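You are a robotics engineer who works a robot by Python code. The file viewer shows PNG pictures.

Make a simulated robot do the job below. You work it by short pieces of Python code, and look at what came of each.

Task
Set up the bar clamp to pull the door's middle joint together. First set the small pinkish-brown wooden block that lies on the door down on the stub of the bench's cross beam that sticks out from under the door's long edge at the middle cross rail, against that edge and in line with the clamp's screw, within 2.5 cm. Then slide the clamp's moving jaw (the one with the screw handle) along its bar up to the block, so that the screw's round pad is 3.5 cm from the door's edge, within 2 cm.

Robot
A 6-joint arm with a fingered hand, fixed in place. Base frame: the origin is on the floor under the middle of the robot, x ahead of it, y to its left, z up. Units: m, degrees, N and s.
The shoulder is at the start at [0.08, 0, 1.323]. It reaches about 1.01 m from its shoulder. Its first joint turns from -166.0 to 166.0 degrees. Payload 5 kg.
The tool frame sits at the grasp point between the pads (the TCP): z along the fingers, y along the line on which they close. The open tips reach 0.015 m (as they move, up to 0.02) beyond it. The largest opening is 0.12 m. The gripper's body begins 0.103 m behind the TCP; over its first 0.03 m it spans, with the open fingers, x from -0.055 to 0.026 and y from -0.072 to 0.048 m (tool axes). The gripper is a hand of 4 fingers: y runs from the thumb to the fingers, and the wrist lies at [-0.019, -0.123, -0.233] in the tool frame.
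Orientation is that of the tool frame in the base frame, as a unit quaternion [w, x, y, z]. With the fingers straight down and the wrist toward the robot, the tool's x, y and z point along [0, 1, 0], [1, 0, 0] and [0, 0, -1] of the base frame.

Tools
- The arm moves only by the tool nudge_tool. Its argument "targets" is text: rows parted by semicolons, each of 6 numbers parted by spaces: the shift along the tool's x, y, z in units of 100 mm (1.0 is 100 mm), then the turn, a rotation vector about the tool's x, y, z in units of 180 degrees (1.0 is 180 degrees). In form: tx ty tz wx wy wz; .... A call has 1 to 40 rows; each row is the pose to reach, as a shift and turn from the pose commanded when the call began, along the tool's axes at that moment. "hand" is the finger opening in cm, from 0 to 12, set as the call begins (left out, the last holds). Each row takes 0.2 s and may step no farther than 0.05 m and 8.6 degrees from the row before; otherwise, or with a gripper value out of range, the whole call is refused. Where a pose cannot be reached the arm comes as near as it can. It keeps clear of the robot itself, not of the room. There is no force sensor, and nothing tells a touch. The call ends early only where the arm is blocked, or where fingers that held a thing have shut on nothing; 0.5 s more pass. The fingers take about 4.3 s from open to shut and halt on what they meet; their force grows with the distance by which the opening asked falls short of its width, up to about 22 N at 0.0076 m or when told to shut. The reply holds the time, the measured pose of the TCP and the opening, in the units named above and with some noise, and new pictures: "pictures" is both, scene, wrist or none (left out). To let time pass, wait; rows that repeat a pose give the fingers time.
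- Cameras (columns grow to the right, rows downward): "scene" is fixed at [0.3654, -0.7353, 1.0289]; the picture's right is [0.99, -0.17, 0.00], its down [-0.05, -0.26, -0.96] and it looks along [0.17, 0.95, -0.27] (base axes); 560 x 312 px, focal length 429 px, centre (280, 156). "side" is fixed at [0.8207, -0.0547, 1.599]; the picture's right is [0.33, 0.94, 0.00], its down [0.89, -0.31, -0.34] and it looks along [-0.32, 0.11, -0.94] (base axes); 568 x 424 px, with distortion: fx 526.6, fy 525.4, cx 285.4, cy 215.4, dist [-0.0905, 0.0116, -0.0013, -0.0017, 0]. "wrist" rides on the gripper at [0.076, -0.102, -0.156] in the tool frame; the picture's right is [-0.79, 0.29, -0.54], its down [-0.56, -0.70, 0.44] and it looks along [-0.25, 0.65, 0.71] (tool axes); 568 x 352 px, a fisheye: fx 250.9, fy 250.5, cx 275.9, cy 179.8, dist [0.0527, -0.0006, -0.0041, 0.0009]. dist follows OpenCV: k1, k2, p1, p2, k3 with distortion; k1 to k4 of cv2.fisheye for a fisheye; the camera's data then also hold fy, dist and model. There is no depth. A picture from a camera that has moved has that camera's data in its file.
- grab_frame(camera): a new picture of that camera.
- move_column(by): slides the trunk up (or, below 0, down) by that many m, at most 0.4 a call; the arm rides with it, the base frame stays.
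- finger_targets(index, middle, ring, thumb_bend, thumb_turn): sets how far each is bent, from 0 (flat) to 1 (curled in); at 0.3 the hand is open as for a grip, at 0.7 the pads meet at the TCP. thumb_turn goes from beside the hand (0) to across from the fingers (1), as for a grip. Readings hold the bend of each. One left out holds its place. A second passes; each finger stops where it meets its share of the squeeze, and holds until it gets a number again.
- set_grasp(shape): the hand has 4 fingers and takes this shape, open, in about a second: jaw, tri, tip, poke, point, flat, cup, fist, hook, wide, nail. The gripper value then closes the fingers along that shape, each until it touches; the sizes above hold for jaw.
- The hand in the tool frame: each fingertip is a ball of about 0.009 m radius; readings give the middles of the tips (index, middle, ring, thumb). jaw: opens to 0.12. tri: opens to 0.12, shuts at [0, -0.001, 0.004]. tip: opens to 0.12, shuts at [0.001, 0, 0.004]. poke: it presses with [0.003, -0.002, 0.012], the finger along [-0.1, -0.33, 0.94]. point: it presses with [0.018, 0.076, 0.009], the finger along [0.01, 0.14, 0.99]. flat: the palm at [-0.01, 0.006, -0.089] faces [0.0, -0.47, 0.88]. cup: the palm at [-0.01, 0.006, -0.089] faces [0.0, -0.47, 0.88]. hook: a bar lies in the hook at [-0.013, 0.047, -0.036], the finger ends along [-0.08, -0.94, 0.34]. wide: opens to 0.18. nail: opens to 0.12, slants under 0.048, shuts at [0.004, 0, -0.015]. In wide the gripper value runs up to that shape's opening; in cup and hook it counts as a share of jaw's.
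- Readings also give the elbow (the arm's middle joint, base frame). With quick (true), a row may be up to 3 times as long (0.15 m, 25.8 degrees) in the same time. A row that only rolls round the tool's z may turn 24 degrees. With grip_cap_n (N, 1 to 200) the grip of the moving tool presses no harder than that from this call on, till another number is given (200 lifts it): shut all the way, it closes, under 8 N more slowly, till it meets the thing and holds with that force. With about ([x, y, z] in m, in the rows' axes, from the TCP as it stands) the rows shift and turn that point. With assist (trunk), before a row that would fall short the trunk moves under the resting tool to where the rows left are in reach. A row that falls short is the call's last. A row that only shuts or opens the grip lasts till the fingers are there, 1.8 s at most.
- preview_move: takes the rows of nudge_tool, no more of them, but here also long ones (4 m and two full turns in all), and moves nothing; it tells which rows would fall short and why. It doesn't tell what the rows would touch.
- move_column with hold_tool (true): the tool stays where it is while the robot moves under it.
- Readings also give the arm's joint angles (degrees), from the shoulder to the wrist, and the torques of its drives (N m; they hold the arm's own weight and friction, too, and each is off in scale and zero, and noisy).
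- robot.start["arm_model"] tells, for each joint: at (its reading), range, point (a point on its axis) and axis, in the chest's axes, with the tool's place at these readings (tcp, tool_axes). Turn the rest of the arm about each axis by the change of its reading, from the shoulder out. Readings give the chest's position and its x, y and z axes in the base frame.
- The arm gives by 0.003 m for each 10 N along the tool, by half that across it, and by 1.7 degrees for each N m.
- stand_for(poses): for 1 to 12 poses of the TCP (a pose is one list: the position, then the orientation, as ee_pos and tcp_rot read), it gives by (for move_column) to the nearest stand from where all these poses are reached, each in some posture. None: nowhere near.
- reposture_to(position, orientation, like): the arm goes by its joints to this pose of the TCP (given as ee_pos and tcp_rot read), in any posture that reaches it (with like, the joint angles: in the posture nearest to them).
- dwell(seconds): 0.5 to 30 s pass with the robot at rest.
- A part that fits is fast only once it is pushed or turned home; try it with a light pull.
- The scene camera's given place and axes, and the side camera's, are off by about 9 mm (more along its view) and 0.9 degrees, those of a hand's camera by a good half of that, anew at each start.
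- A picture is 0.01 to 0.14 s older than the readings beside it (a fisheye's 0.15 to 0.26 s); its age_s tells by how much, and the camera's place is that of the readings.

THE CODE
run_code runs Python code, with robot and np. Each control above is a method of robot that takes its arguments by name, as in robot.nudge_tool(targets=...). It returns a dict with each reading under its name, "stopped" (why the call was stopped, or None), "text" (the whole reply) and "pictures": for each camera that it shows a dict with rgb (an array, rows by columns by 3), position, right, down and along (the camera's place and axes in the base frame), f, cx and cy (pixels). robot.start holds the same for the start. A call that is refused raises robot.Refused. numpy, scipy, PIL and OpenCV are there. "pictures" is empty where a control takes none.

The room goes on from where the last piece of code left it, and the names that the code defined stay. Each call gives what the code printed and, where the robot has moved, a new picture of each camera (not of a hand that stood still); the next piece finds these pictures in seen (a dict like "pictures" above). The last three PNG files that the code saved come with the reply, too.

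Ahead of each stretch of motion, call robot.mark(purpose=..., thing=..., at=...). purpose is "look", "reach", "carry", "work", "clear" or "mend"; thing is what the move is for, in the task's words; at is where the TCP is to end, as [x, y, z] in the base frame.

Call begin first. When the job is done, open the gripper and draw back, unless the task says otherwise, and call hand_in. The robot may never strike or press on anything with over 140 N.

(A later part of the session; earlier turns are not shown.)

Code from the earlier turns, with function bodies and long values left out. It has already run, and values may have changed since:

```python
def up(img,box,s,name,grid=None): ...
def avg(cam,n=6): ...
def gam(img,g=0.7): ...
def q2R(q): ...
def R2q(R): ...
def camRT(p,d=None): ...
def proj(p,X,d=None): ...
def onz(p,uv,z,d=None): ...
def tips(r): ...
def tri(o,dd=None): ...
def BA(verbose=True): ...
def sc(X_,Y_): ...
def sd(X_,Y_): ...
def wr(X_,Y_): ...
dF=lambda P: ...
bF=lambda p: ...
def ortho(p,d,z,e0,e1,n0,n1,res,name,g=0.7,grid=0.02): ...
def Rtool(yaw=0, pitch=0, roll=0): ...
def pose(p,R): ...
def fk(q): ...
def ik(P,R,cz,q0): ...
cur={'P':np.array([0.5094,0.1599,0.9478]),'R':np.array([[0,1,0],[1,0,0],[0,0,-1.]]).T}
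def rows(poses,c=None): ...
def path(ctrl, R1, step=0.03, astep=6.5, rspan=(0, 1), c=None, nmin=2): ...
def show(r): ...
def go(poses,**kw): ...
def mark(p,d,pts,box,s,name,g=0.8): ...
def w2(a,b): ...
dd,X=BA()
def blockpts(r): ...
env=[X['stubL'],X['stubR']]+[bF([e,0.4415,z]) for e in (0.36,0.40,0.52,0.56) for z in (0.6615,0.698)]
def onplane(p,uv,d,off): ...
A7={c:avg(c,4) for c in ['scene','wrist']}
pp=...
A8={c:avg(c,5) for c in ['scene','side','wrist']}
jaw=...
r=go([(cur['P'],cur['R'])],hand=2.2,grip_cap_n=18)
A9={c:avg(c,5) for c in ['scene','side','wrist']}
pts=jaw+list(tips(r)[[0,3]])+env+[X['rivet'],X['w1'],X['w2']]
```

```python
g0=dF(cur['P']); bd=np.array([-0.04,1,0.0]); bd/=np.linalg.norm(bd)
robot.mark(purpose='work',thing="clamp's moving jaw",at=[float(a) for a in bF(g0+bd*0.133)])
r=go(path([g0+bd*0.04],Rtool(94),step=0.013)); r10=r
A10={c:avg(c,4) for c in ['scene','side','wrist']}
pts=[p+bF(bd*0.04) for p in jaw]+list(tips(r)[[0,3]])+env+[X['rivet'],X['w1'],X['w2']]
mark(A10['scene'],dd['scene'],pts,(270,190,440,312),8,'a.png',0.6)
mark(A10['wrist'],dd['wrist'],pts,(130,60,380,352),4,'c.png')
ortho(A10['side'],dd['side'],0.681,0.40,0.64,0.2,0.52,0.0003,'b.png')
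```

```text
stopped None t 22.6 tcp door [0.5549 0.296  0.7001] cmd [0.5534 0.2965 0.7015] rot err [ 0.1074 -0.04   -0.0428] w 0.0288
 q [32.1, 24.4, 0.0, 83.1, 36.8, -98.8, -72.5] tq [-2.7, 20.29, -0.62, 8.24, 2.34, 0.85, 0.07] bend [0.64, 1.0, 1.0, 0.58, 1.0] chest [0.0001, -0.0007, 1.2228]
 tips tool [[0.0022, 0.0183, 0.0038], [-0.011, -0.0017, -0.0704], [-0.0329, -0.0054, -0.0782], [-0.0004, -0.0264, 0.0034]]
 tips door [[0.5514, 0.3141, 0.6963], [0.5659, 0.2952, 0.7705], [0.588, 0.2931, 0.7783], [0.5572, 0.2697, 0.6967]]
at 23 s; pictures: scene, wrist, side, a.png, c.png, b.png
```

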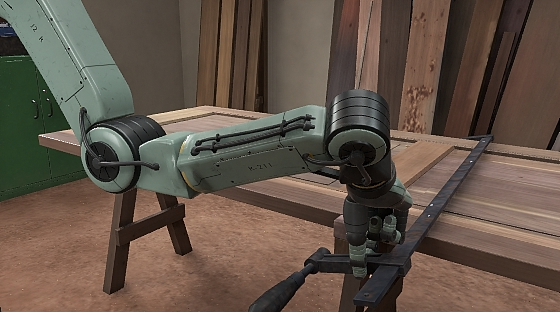

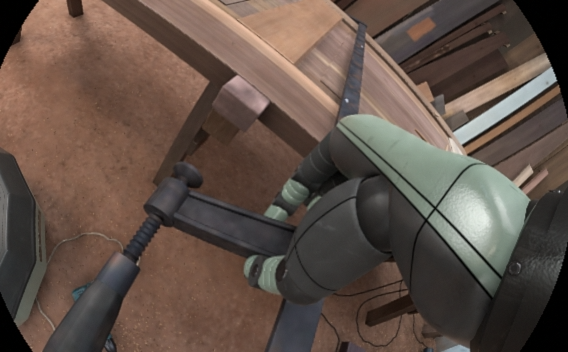

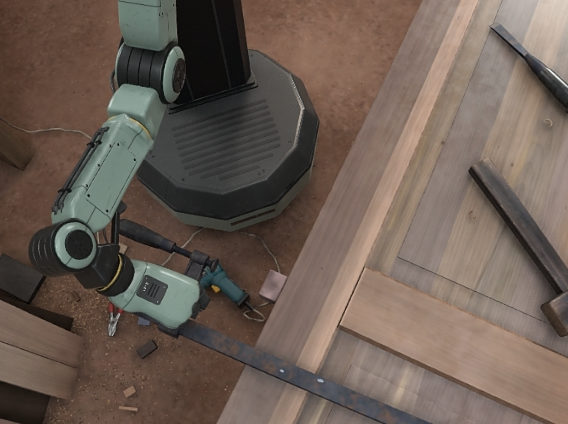

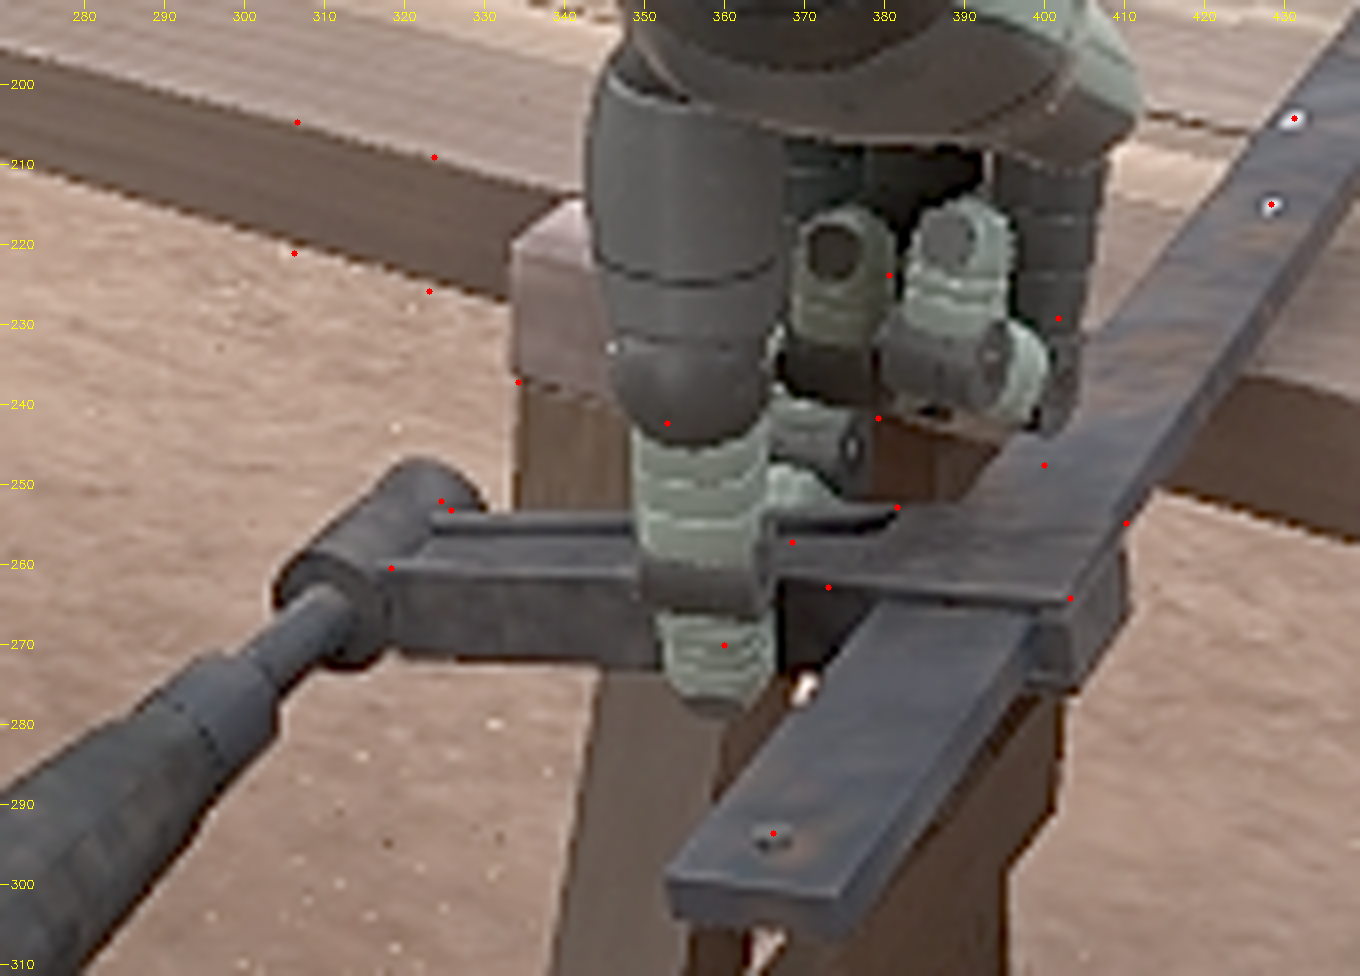

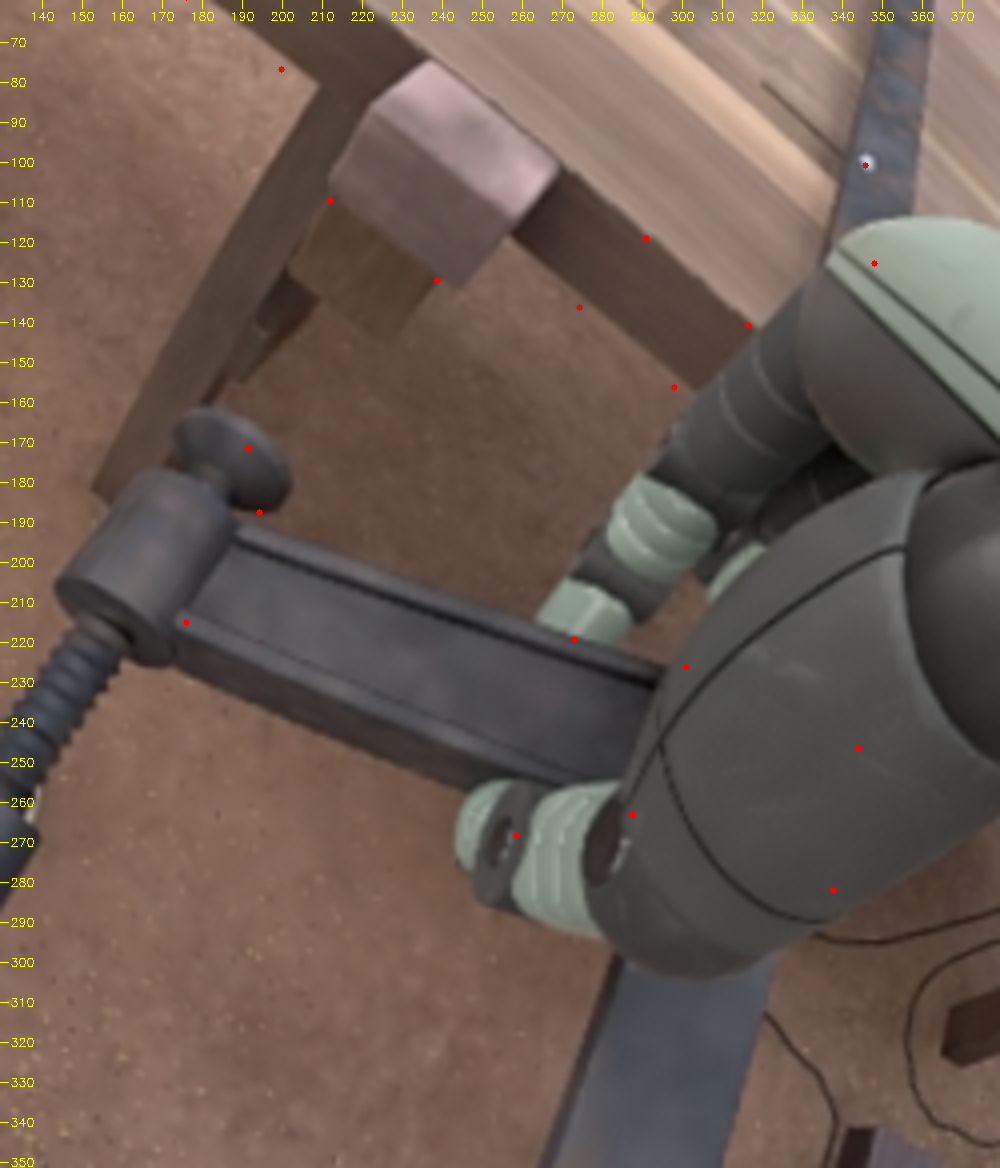

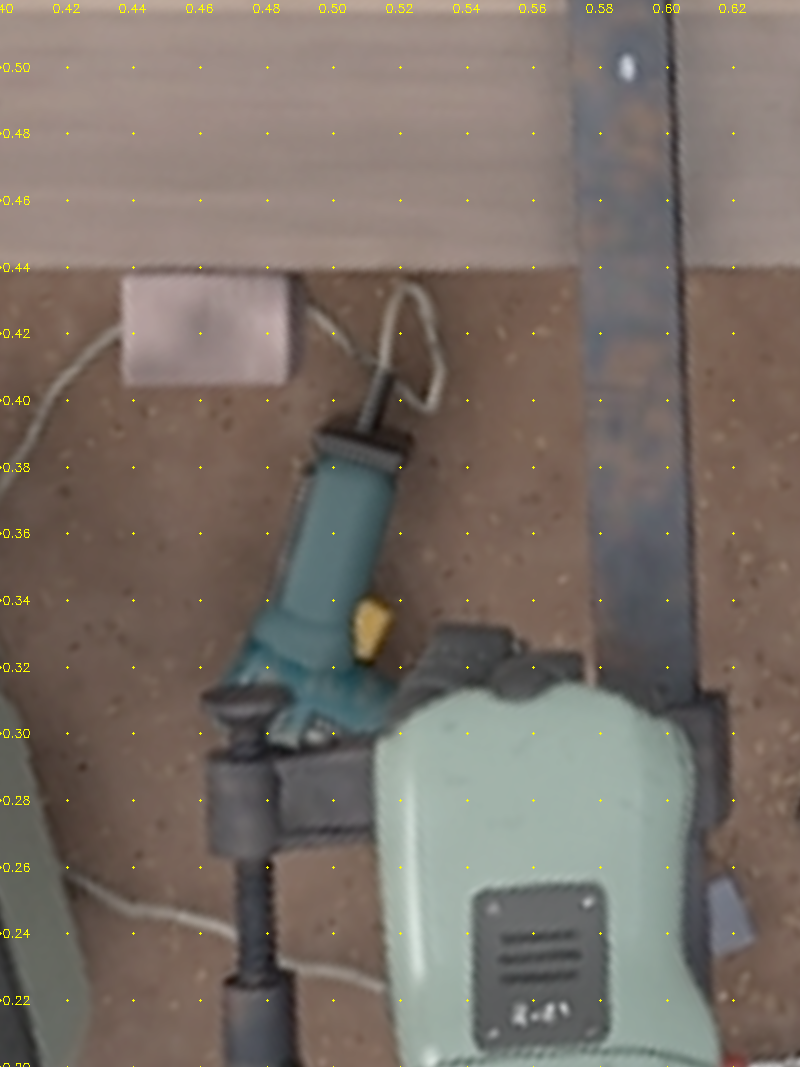

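```python
robot.mark(purpose='work',thing="clamp's moving jaw",at=[float(a) for a in bF(g0+bd*0.134)])
pp=path([g0+bd*0.134],Rtool(94),step=0.016); print(len(pp))
r=go(pp); r11=r
A11={c:avg(c,5) for c in ['scene','side','wrist']}
pts=list(tips(r)[[0,3]])+[X['rivet'],X['w1'],X['w2']]
mark(A11['scene'],dd['scene'],pts,(290,190,440,305),9,'a.png',0.6)
mark(A11['wrist'],dd['wrist'],pts,(120,100,340,300),5,'c.png')
ortho(A11['side'],dd['side'],0.681,0.40,0.64,0.28,0.52,0.00025,'b.png')
```

```text
8
stopped None t 24.6 tcp door [0.5502 0.3885 0.7007] cmd [0.5496 0.3904 0.7015] rot err [0.2549 0.0273 0.2121] w 0.0288
 q [22.7, 27.8, 0.0, 77.5, 34.7, -91.7, -66.4] tq [-4.01, 20.68, -0.57, 8.9, 3.03, 0.17, 0.32] bend [0.64, 1.0, 1.0, 0.58, 1.0] chest [0.0001, -0.0004, 1.2225]
 tips tool [[0.0022, 0.0183, 0.0038], [-0.011, -0.0017, -0.0704], [-0.0329, -0.0054, -0.0782], [-0.0004, -0.0264, 0.0034]]
 tips door [[0.5468, 0.4066, 0.6968], [0.5613, 0.3879, 0.7711], [0.5834, 0.3856, 0.7789], [0.5524, 0.3622, 0.6974]]
at 25 s; pictures: scene, wrist, side, a.png, c.png, b.png
```

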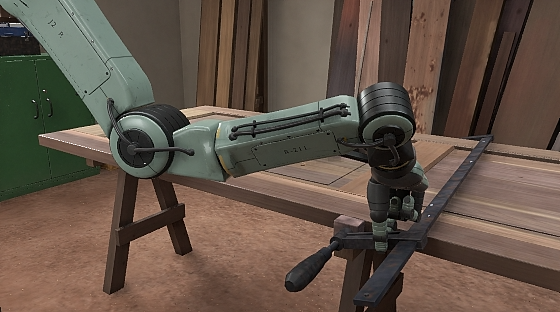

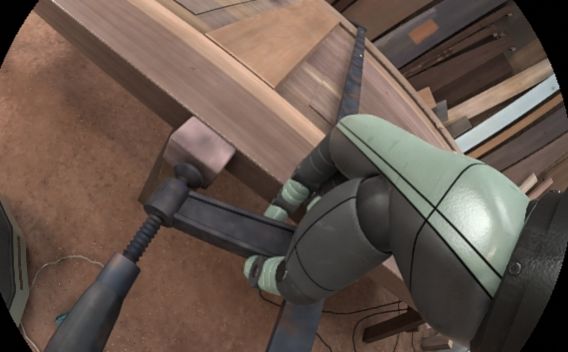

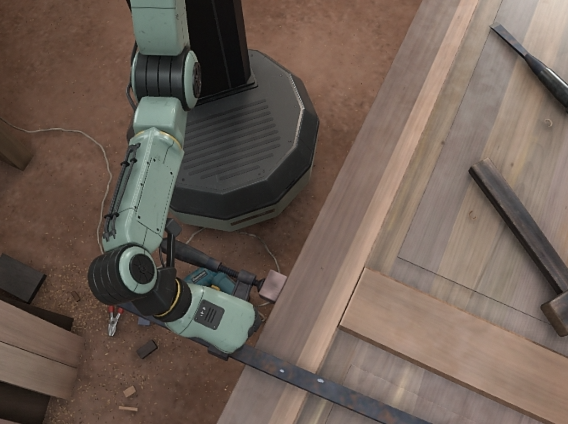

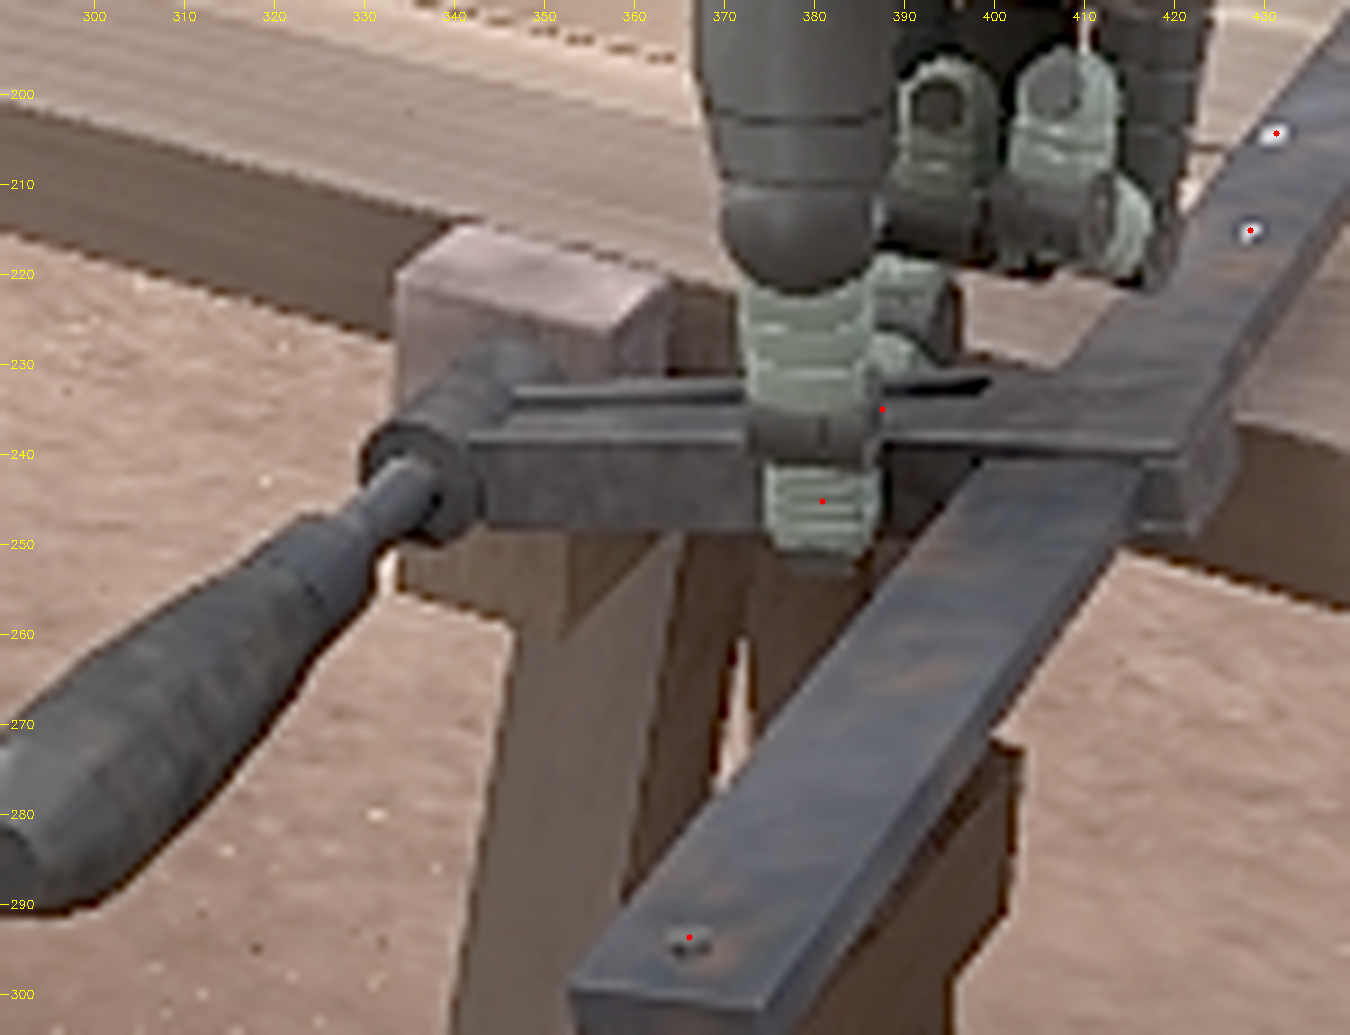

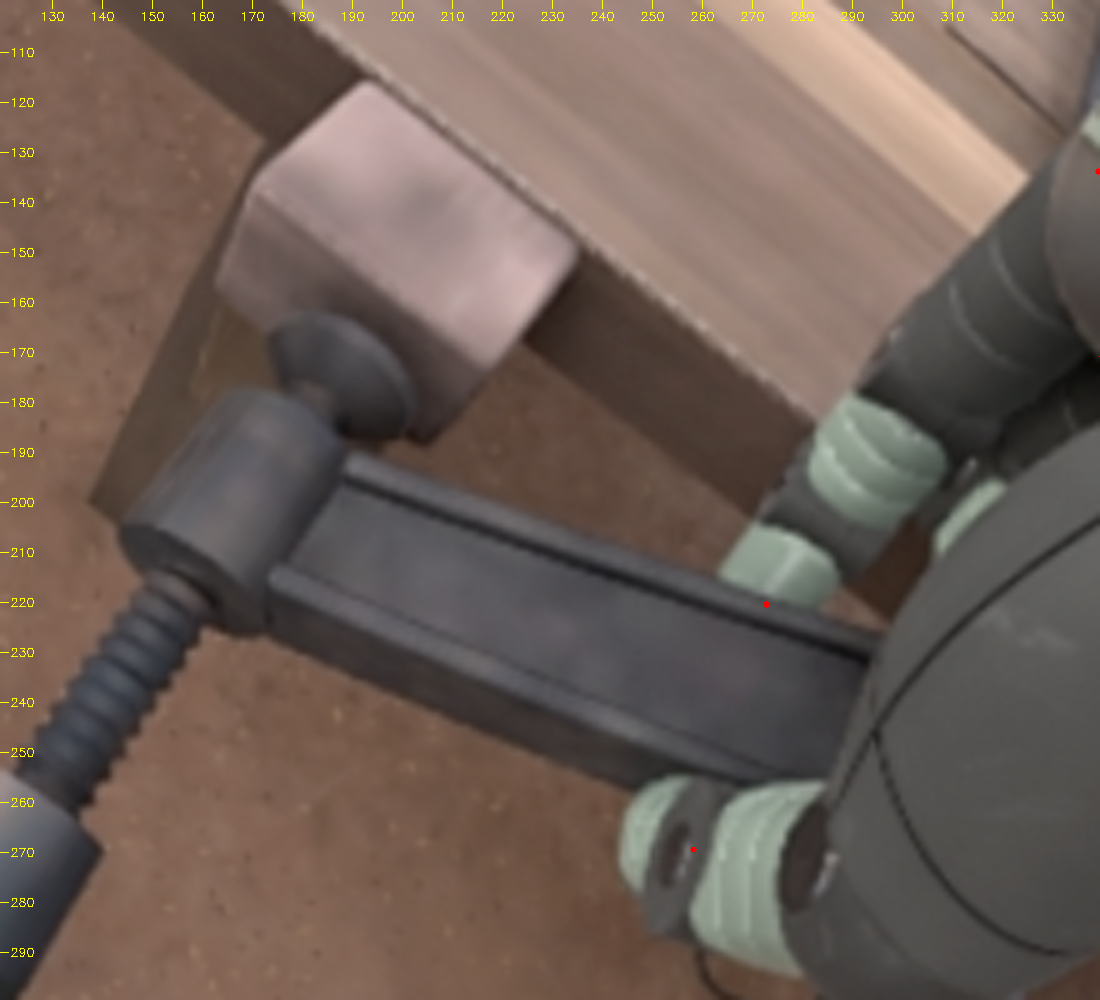

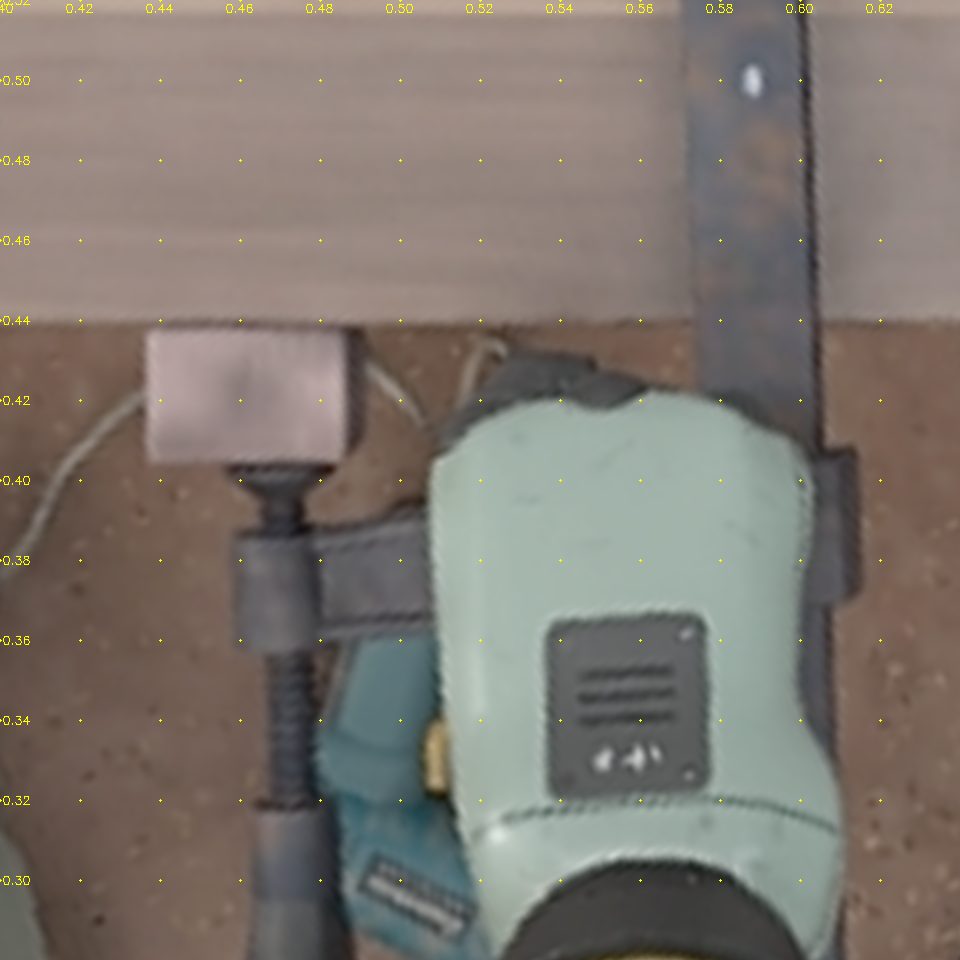

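```python
g1=dF(cur['P'])
end=[g1[0]-0.01,g1[1]-0.02,0.82]
robot.mark(purpose='clear',thing="clamp's moving jaw",at=[float(a) for a in bF(end)])
r=go([(bF(g1+[0,-0.002,0]),cur['R'])],hand=4.8)
assert r['gripper_width']>0.042
pp=path([[g1[0],g1[1]-0.002,0.78],end],Rtool(94),step=0.03)
print(robot.preview_move(targets=rows(pp))['text'])
r=go(pp); r12=r
A12={c:avg(c,5) for c in ['scene','side','wrist']}
pts=[X['rivet'],X['w1'],X['w2']]
mark(A12['scene'],dd['scene'],pts,(280,190,440,312),8,'a.png',0.6)
mark(A12['wrist'],dd['wrist'],pts,(110,110,330,310),5,'c.png')
ortho(A12['side'],dd['side'],0.681,0.40,0.64,0.28,0.52,0.00025,'b.png')
```

```text
stopped None t 25.2 tcp door [0.5476 0.39   0.6997] cmd [0.5496 0.3884 0.7015] rot err [ 0.04    0.1074 -0.0428] w 0.0317
 q [22.7, 27.7, 0.0, 77.7, 34.9, -91.7, -66.4] tq [-0.74, 21.87, -0.84, 8.58, 1.64, 0.17, 0.01] bend [0.63, 1.0, 1.0, 0.58, 1.0] chest [-0.0008, 0.0006, 1.2227]
 tips tool [[0.002, 0.0198, 0.0043], [-0.011, -0.0017, -0.0704], [-0.0329, -0.0054, -0.0782], [-0.0014, -0.0297, 0.0033]]
 tips door [[0.5442, 0.4096, 0.6954], [0.5588, 0.3891, 0.7701], [0.581, 0.387, 0.7778], [0.5511, 0.3605, 0.6964]]
Traceback (most recent call last):
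  File "code22", line 6, in <module>
    assert r['gripper_width']>0.042
           ^^^^^^^^^^^^^^^^^^^^^^^^
AssertionError
at 25 s; pictures: scene, wrist, side
```

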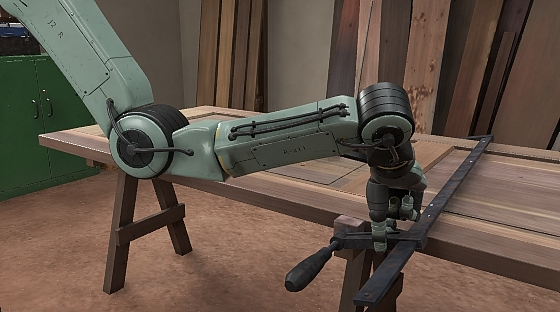

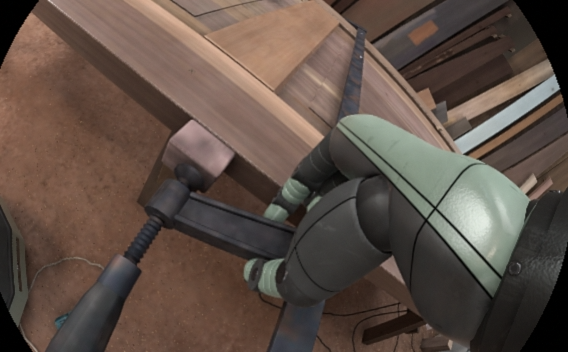

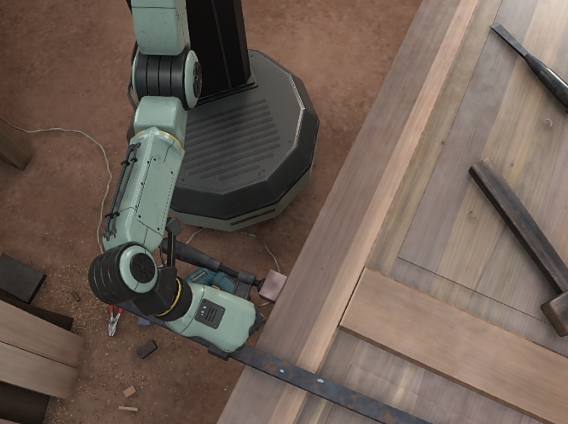

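```python
r=go([(cur['P'],cur['R'])],hand=4.8)
if r['gripper_width']>0.040:
    pp=path([[g1[0],g1[1]-0.002,0.78],end],Rtool(94),step=0.03)
    r=go(pp); r12=r
    A12={c:avg(c,5) for c in ['scene','side','wrist']}
    pts=[X['rivet'],X['w1'],X['w2']]
    mark(A12['scene'],dd['scene'],pts,(280,190,440,312),8,'a.png',0.6)
    mark(A12['wrist'],dd['wrist'],pts,(110,110,330,310),5,'c.png')
    ortho(A12['side'],dd['side'],0.681,0.40,0.64,0.28,0.52,0.00025,'b.png')
```

```text
stopped None t 26.1 tcp door [0.5477 0.3897 0.6994] cmd [0.5496 0.3884 0.7015] rot err [-0.1074  0.04   -0.0428] w 0.0475
 q [22.7, 27.6, 0.0, 77.7, 35.0, -91.7, -66.4] tq [0.36, 22.81, -0.55, 8.56, 1.3, 0.46, 0.0] bend [0.53, 0.93, 0.95, 0.54, 1.0] chest [-0.0007, 0.0006, 1.2227]
 tips tool [[0.0005, 0.0326, 0.0052], [-0.0109, -0.0047, -0.0566], [-0.0335, -0.0078, -0.0658], [0.0001, -0.0344, 0.0031]]
 tips door [[0.5449, 0.4221, 0.6943], [0.5589, 0.3856, 0.756], [0.5817, 0.3841, 0.7652], [0.55, 0.3553, 0.6962]]
stopped None t 27.7 tcp door [0.5413 0.3709 0.8189] cmd [0.5396 0.3704 0.82  ] rot err [-0.04   -0.1073  0.0646] w 0.0475
 q [24.2, 30.9, 0.0, 93.0, 37.2, -107.4, -56.5] tq [0.38, 23.84, -0.62, 7.86, 1.2, 0.5, 0.05] bend [0.53, 0.93, 0.95, 0.54, 1.0] chest [-0.0008, 0.0007, 1.2227]
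 tips tool [[0.0005, 0.0326, 0.0052], [-0.0106, -0.0053, -0.0552], [-0.0335, -0.0078, -0.0658], [0.0001, -0.0344, 0.0031]]
 tips door [[0.5386, 0.4033, 0.8137], [0.5521, 0.3662, 0.8741], [0.5751, 0.3653, 0.8848], [0.5436, 0.3365, 0.8158]]
at 28 s; pictures: scene, wrist, side, a.png, c.png, b.png
```

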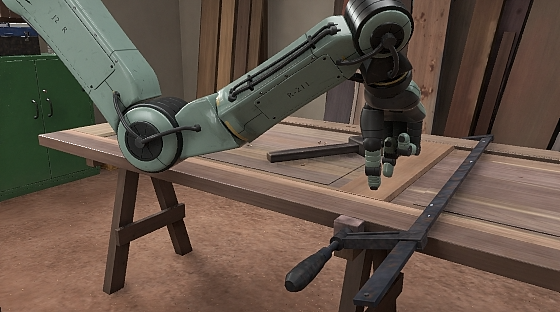

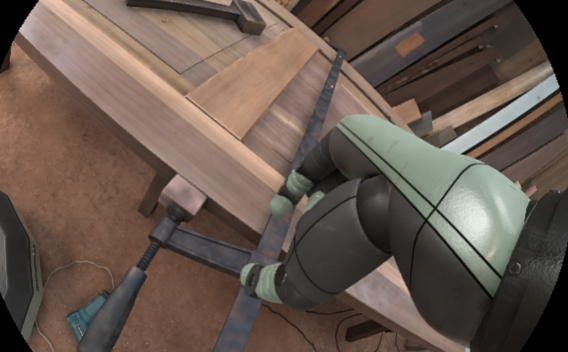

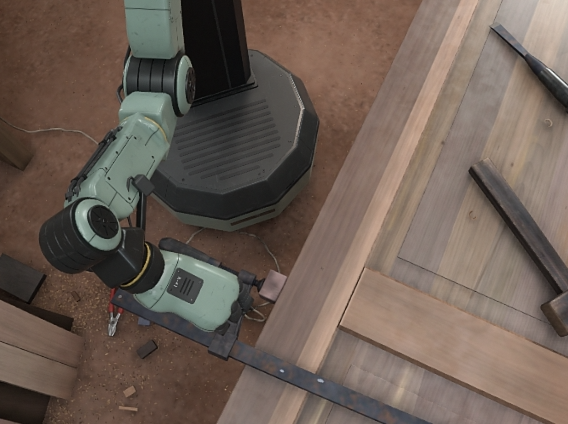

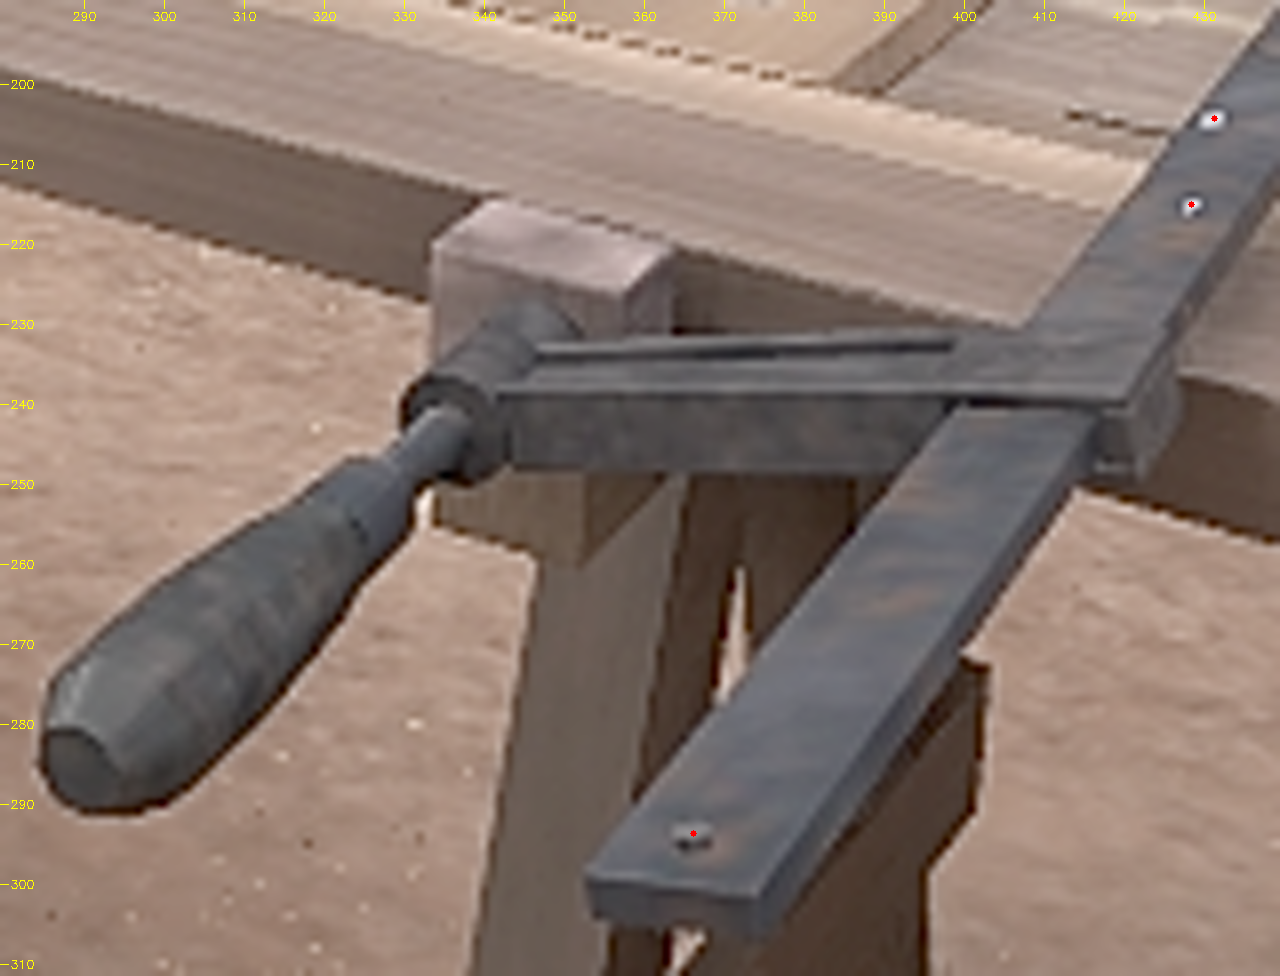

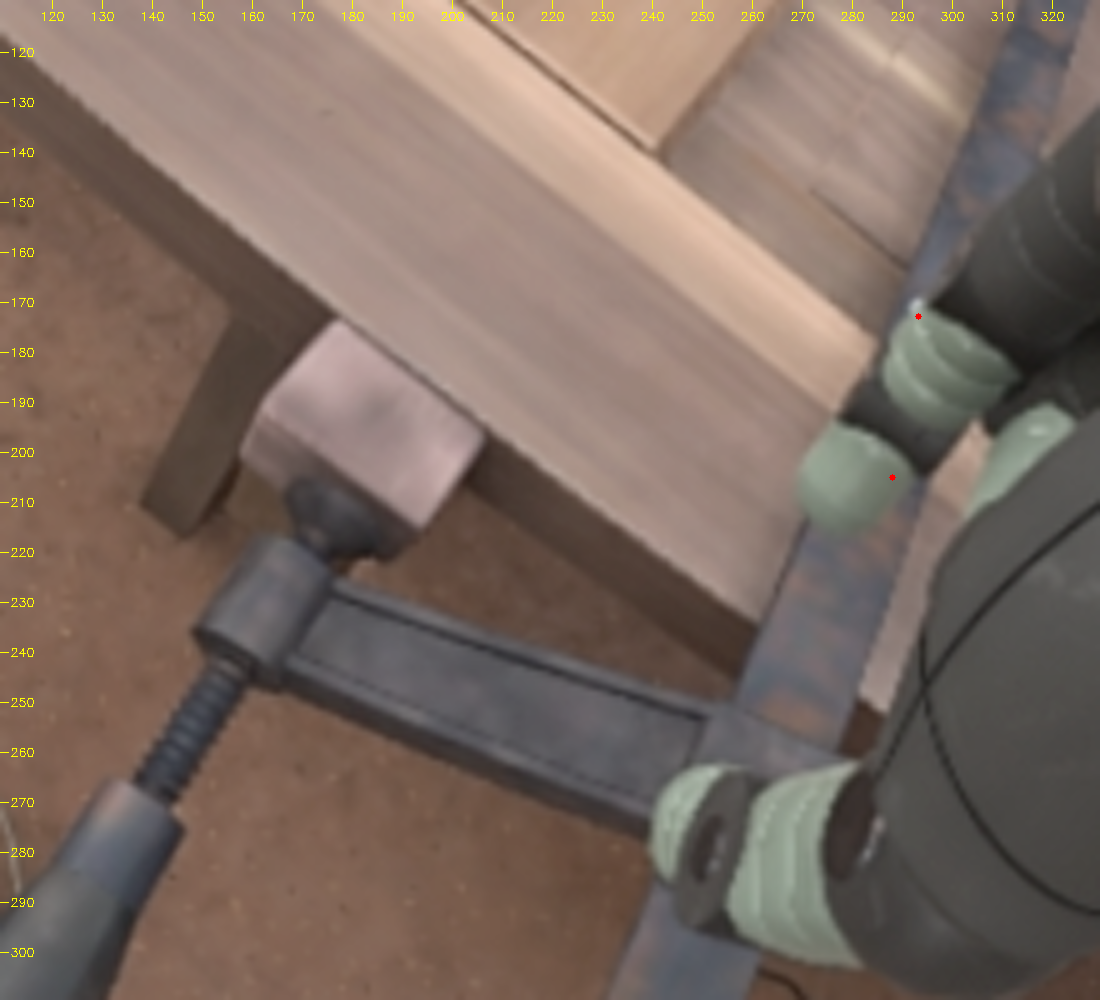

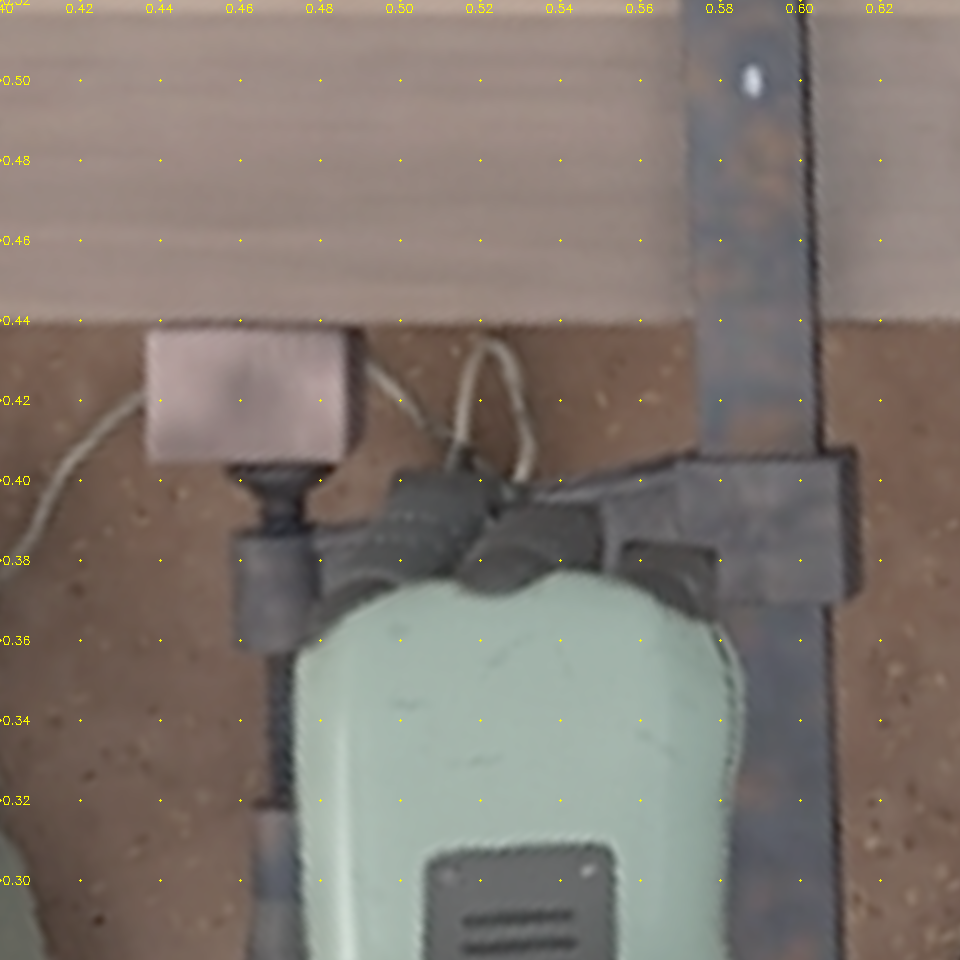

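Request:
hand_in()

```text
Handed in.
```

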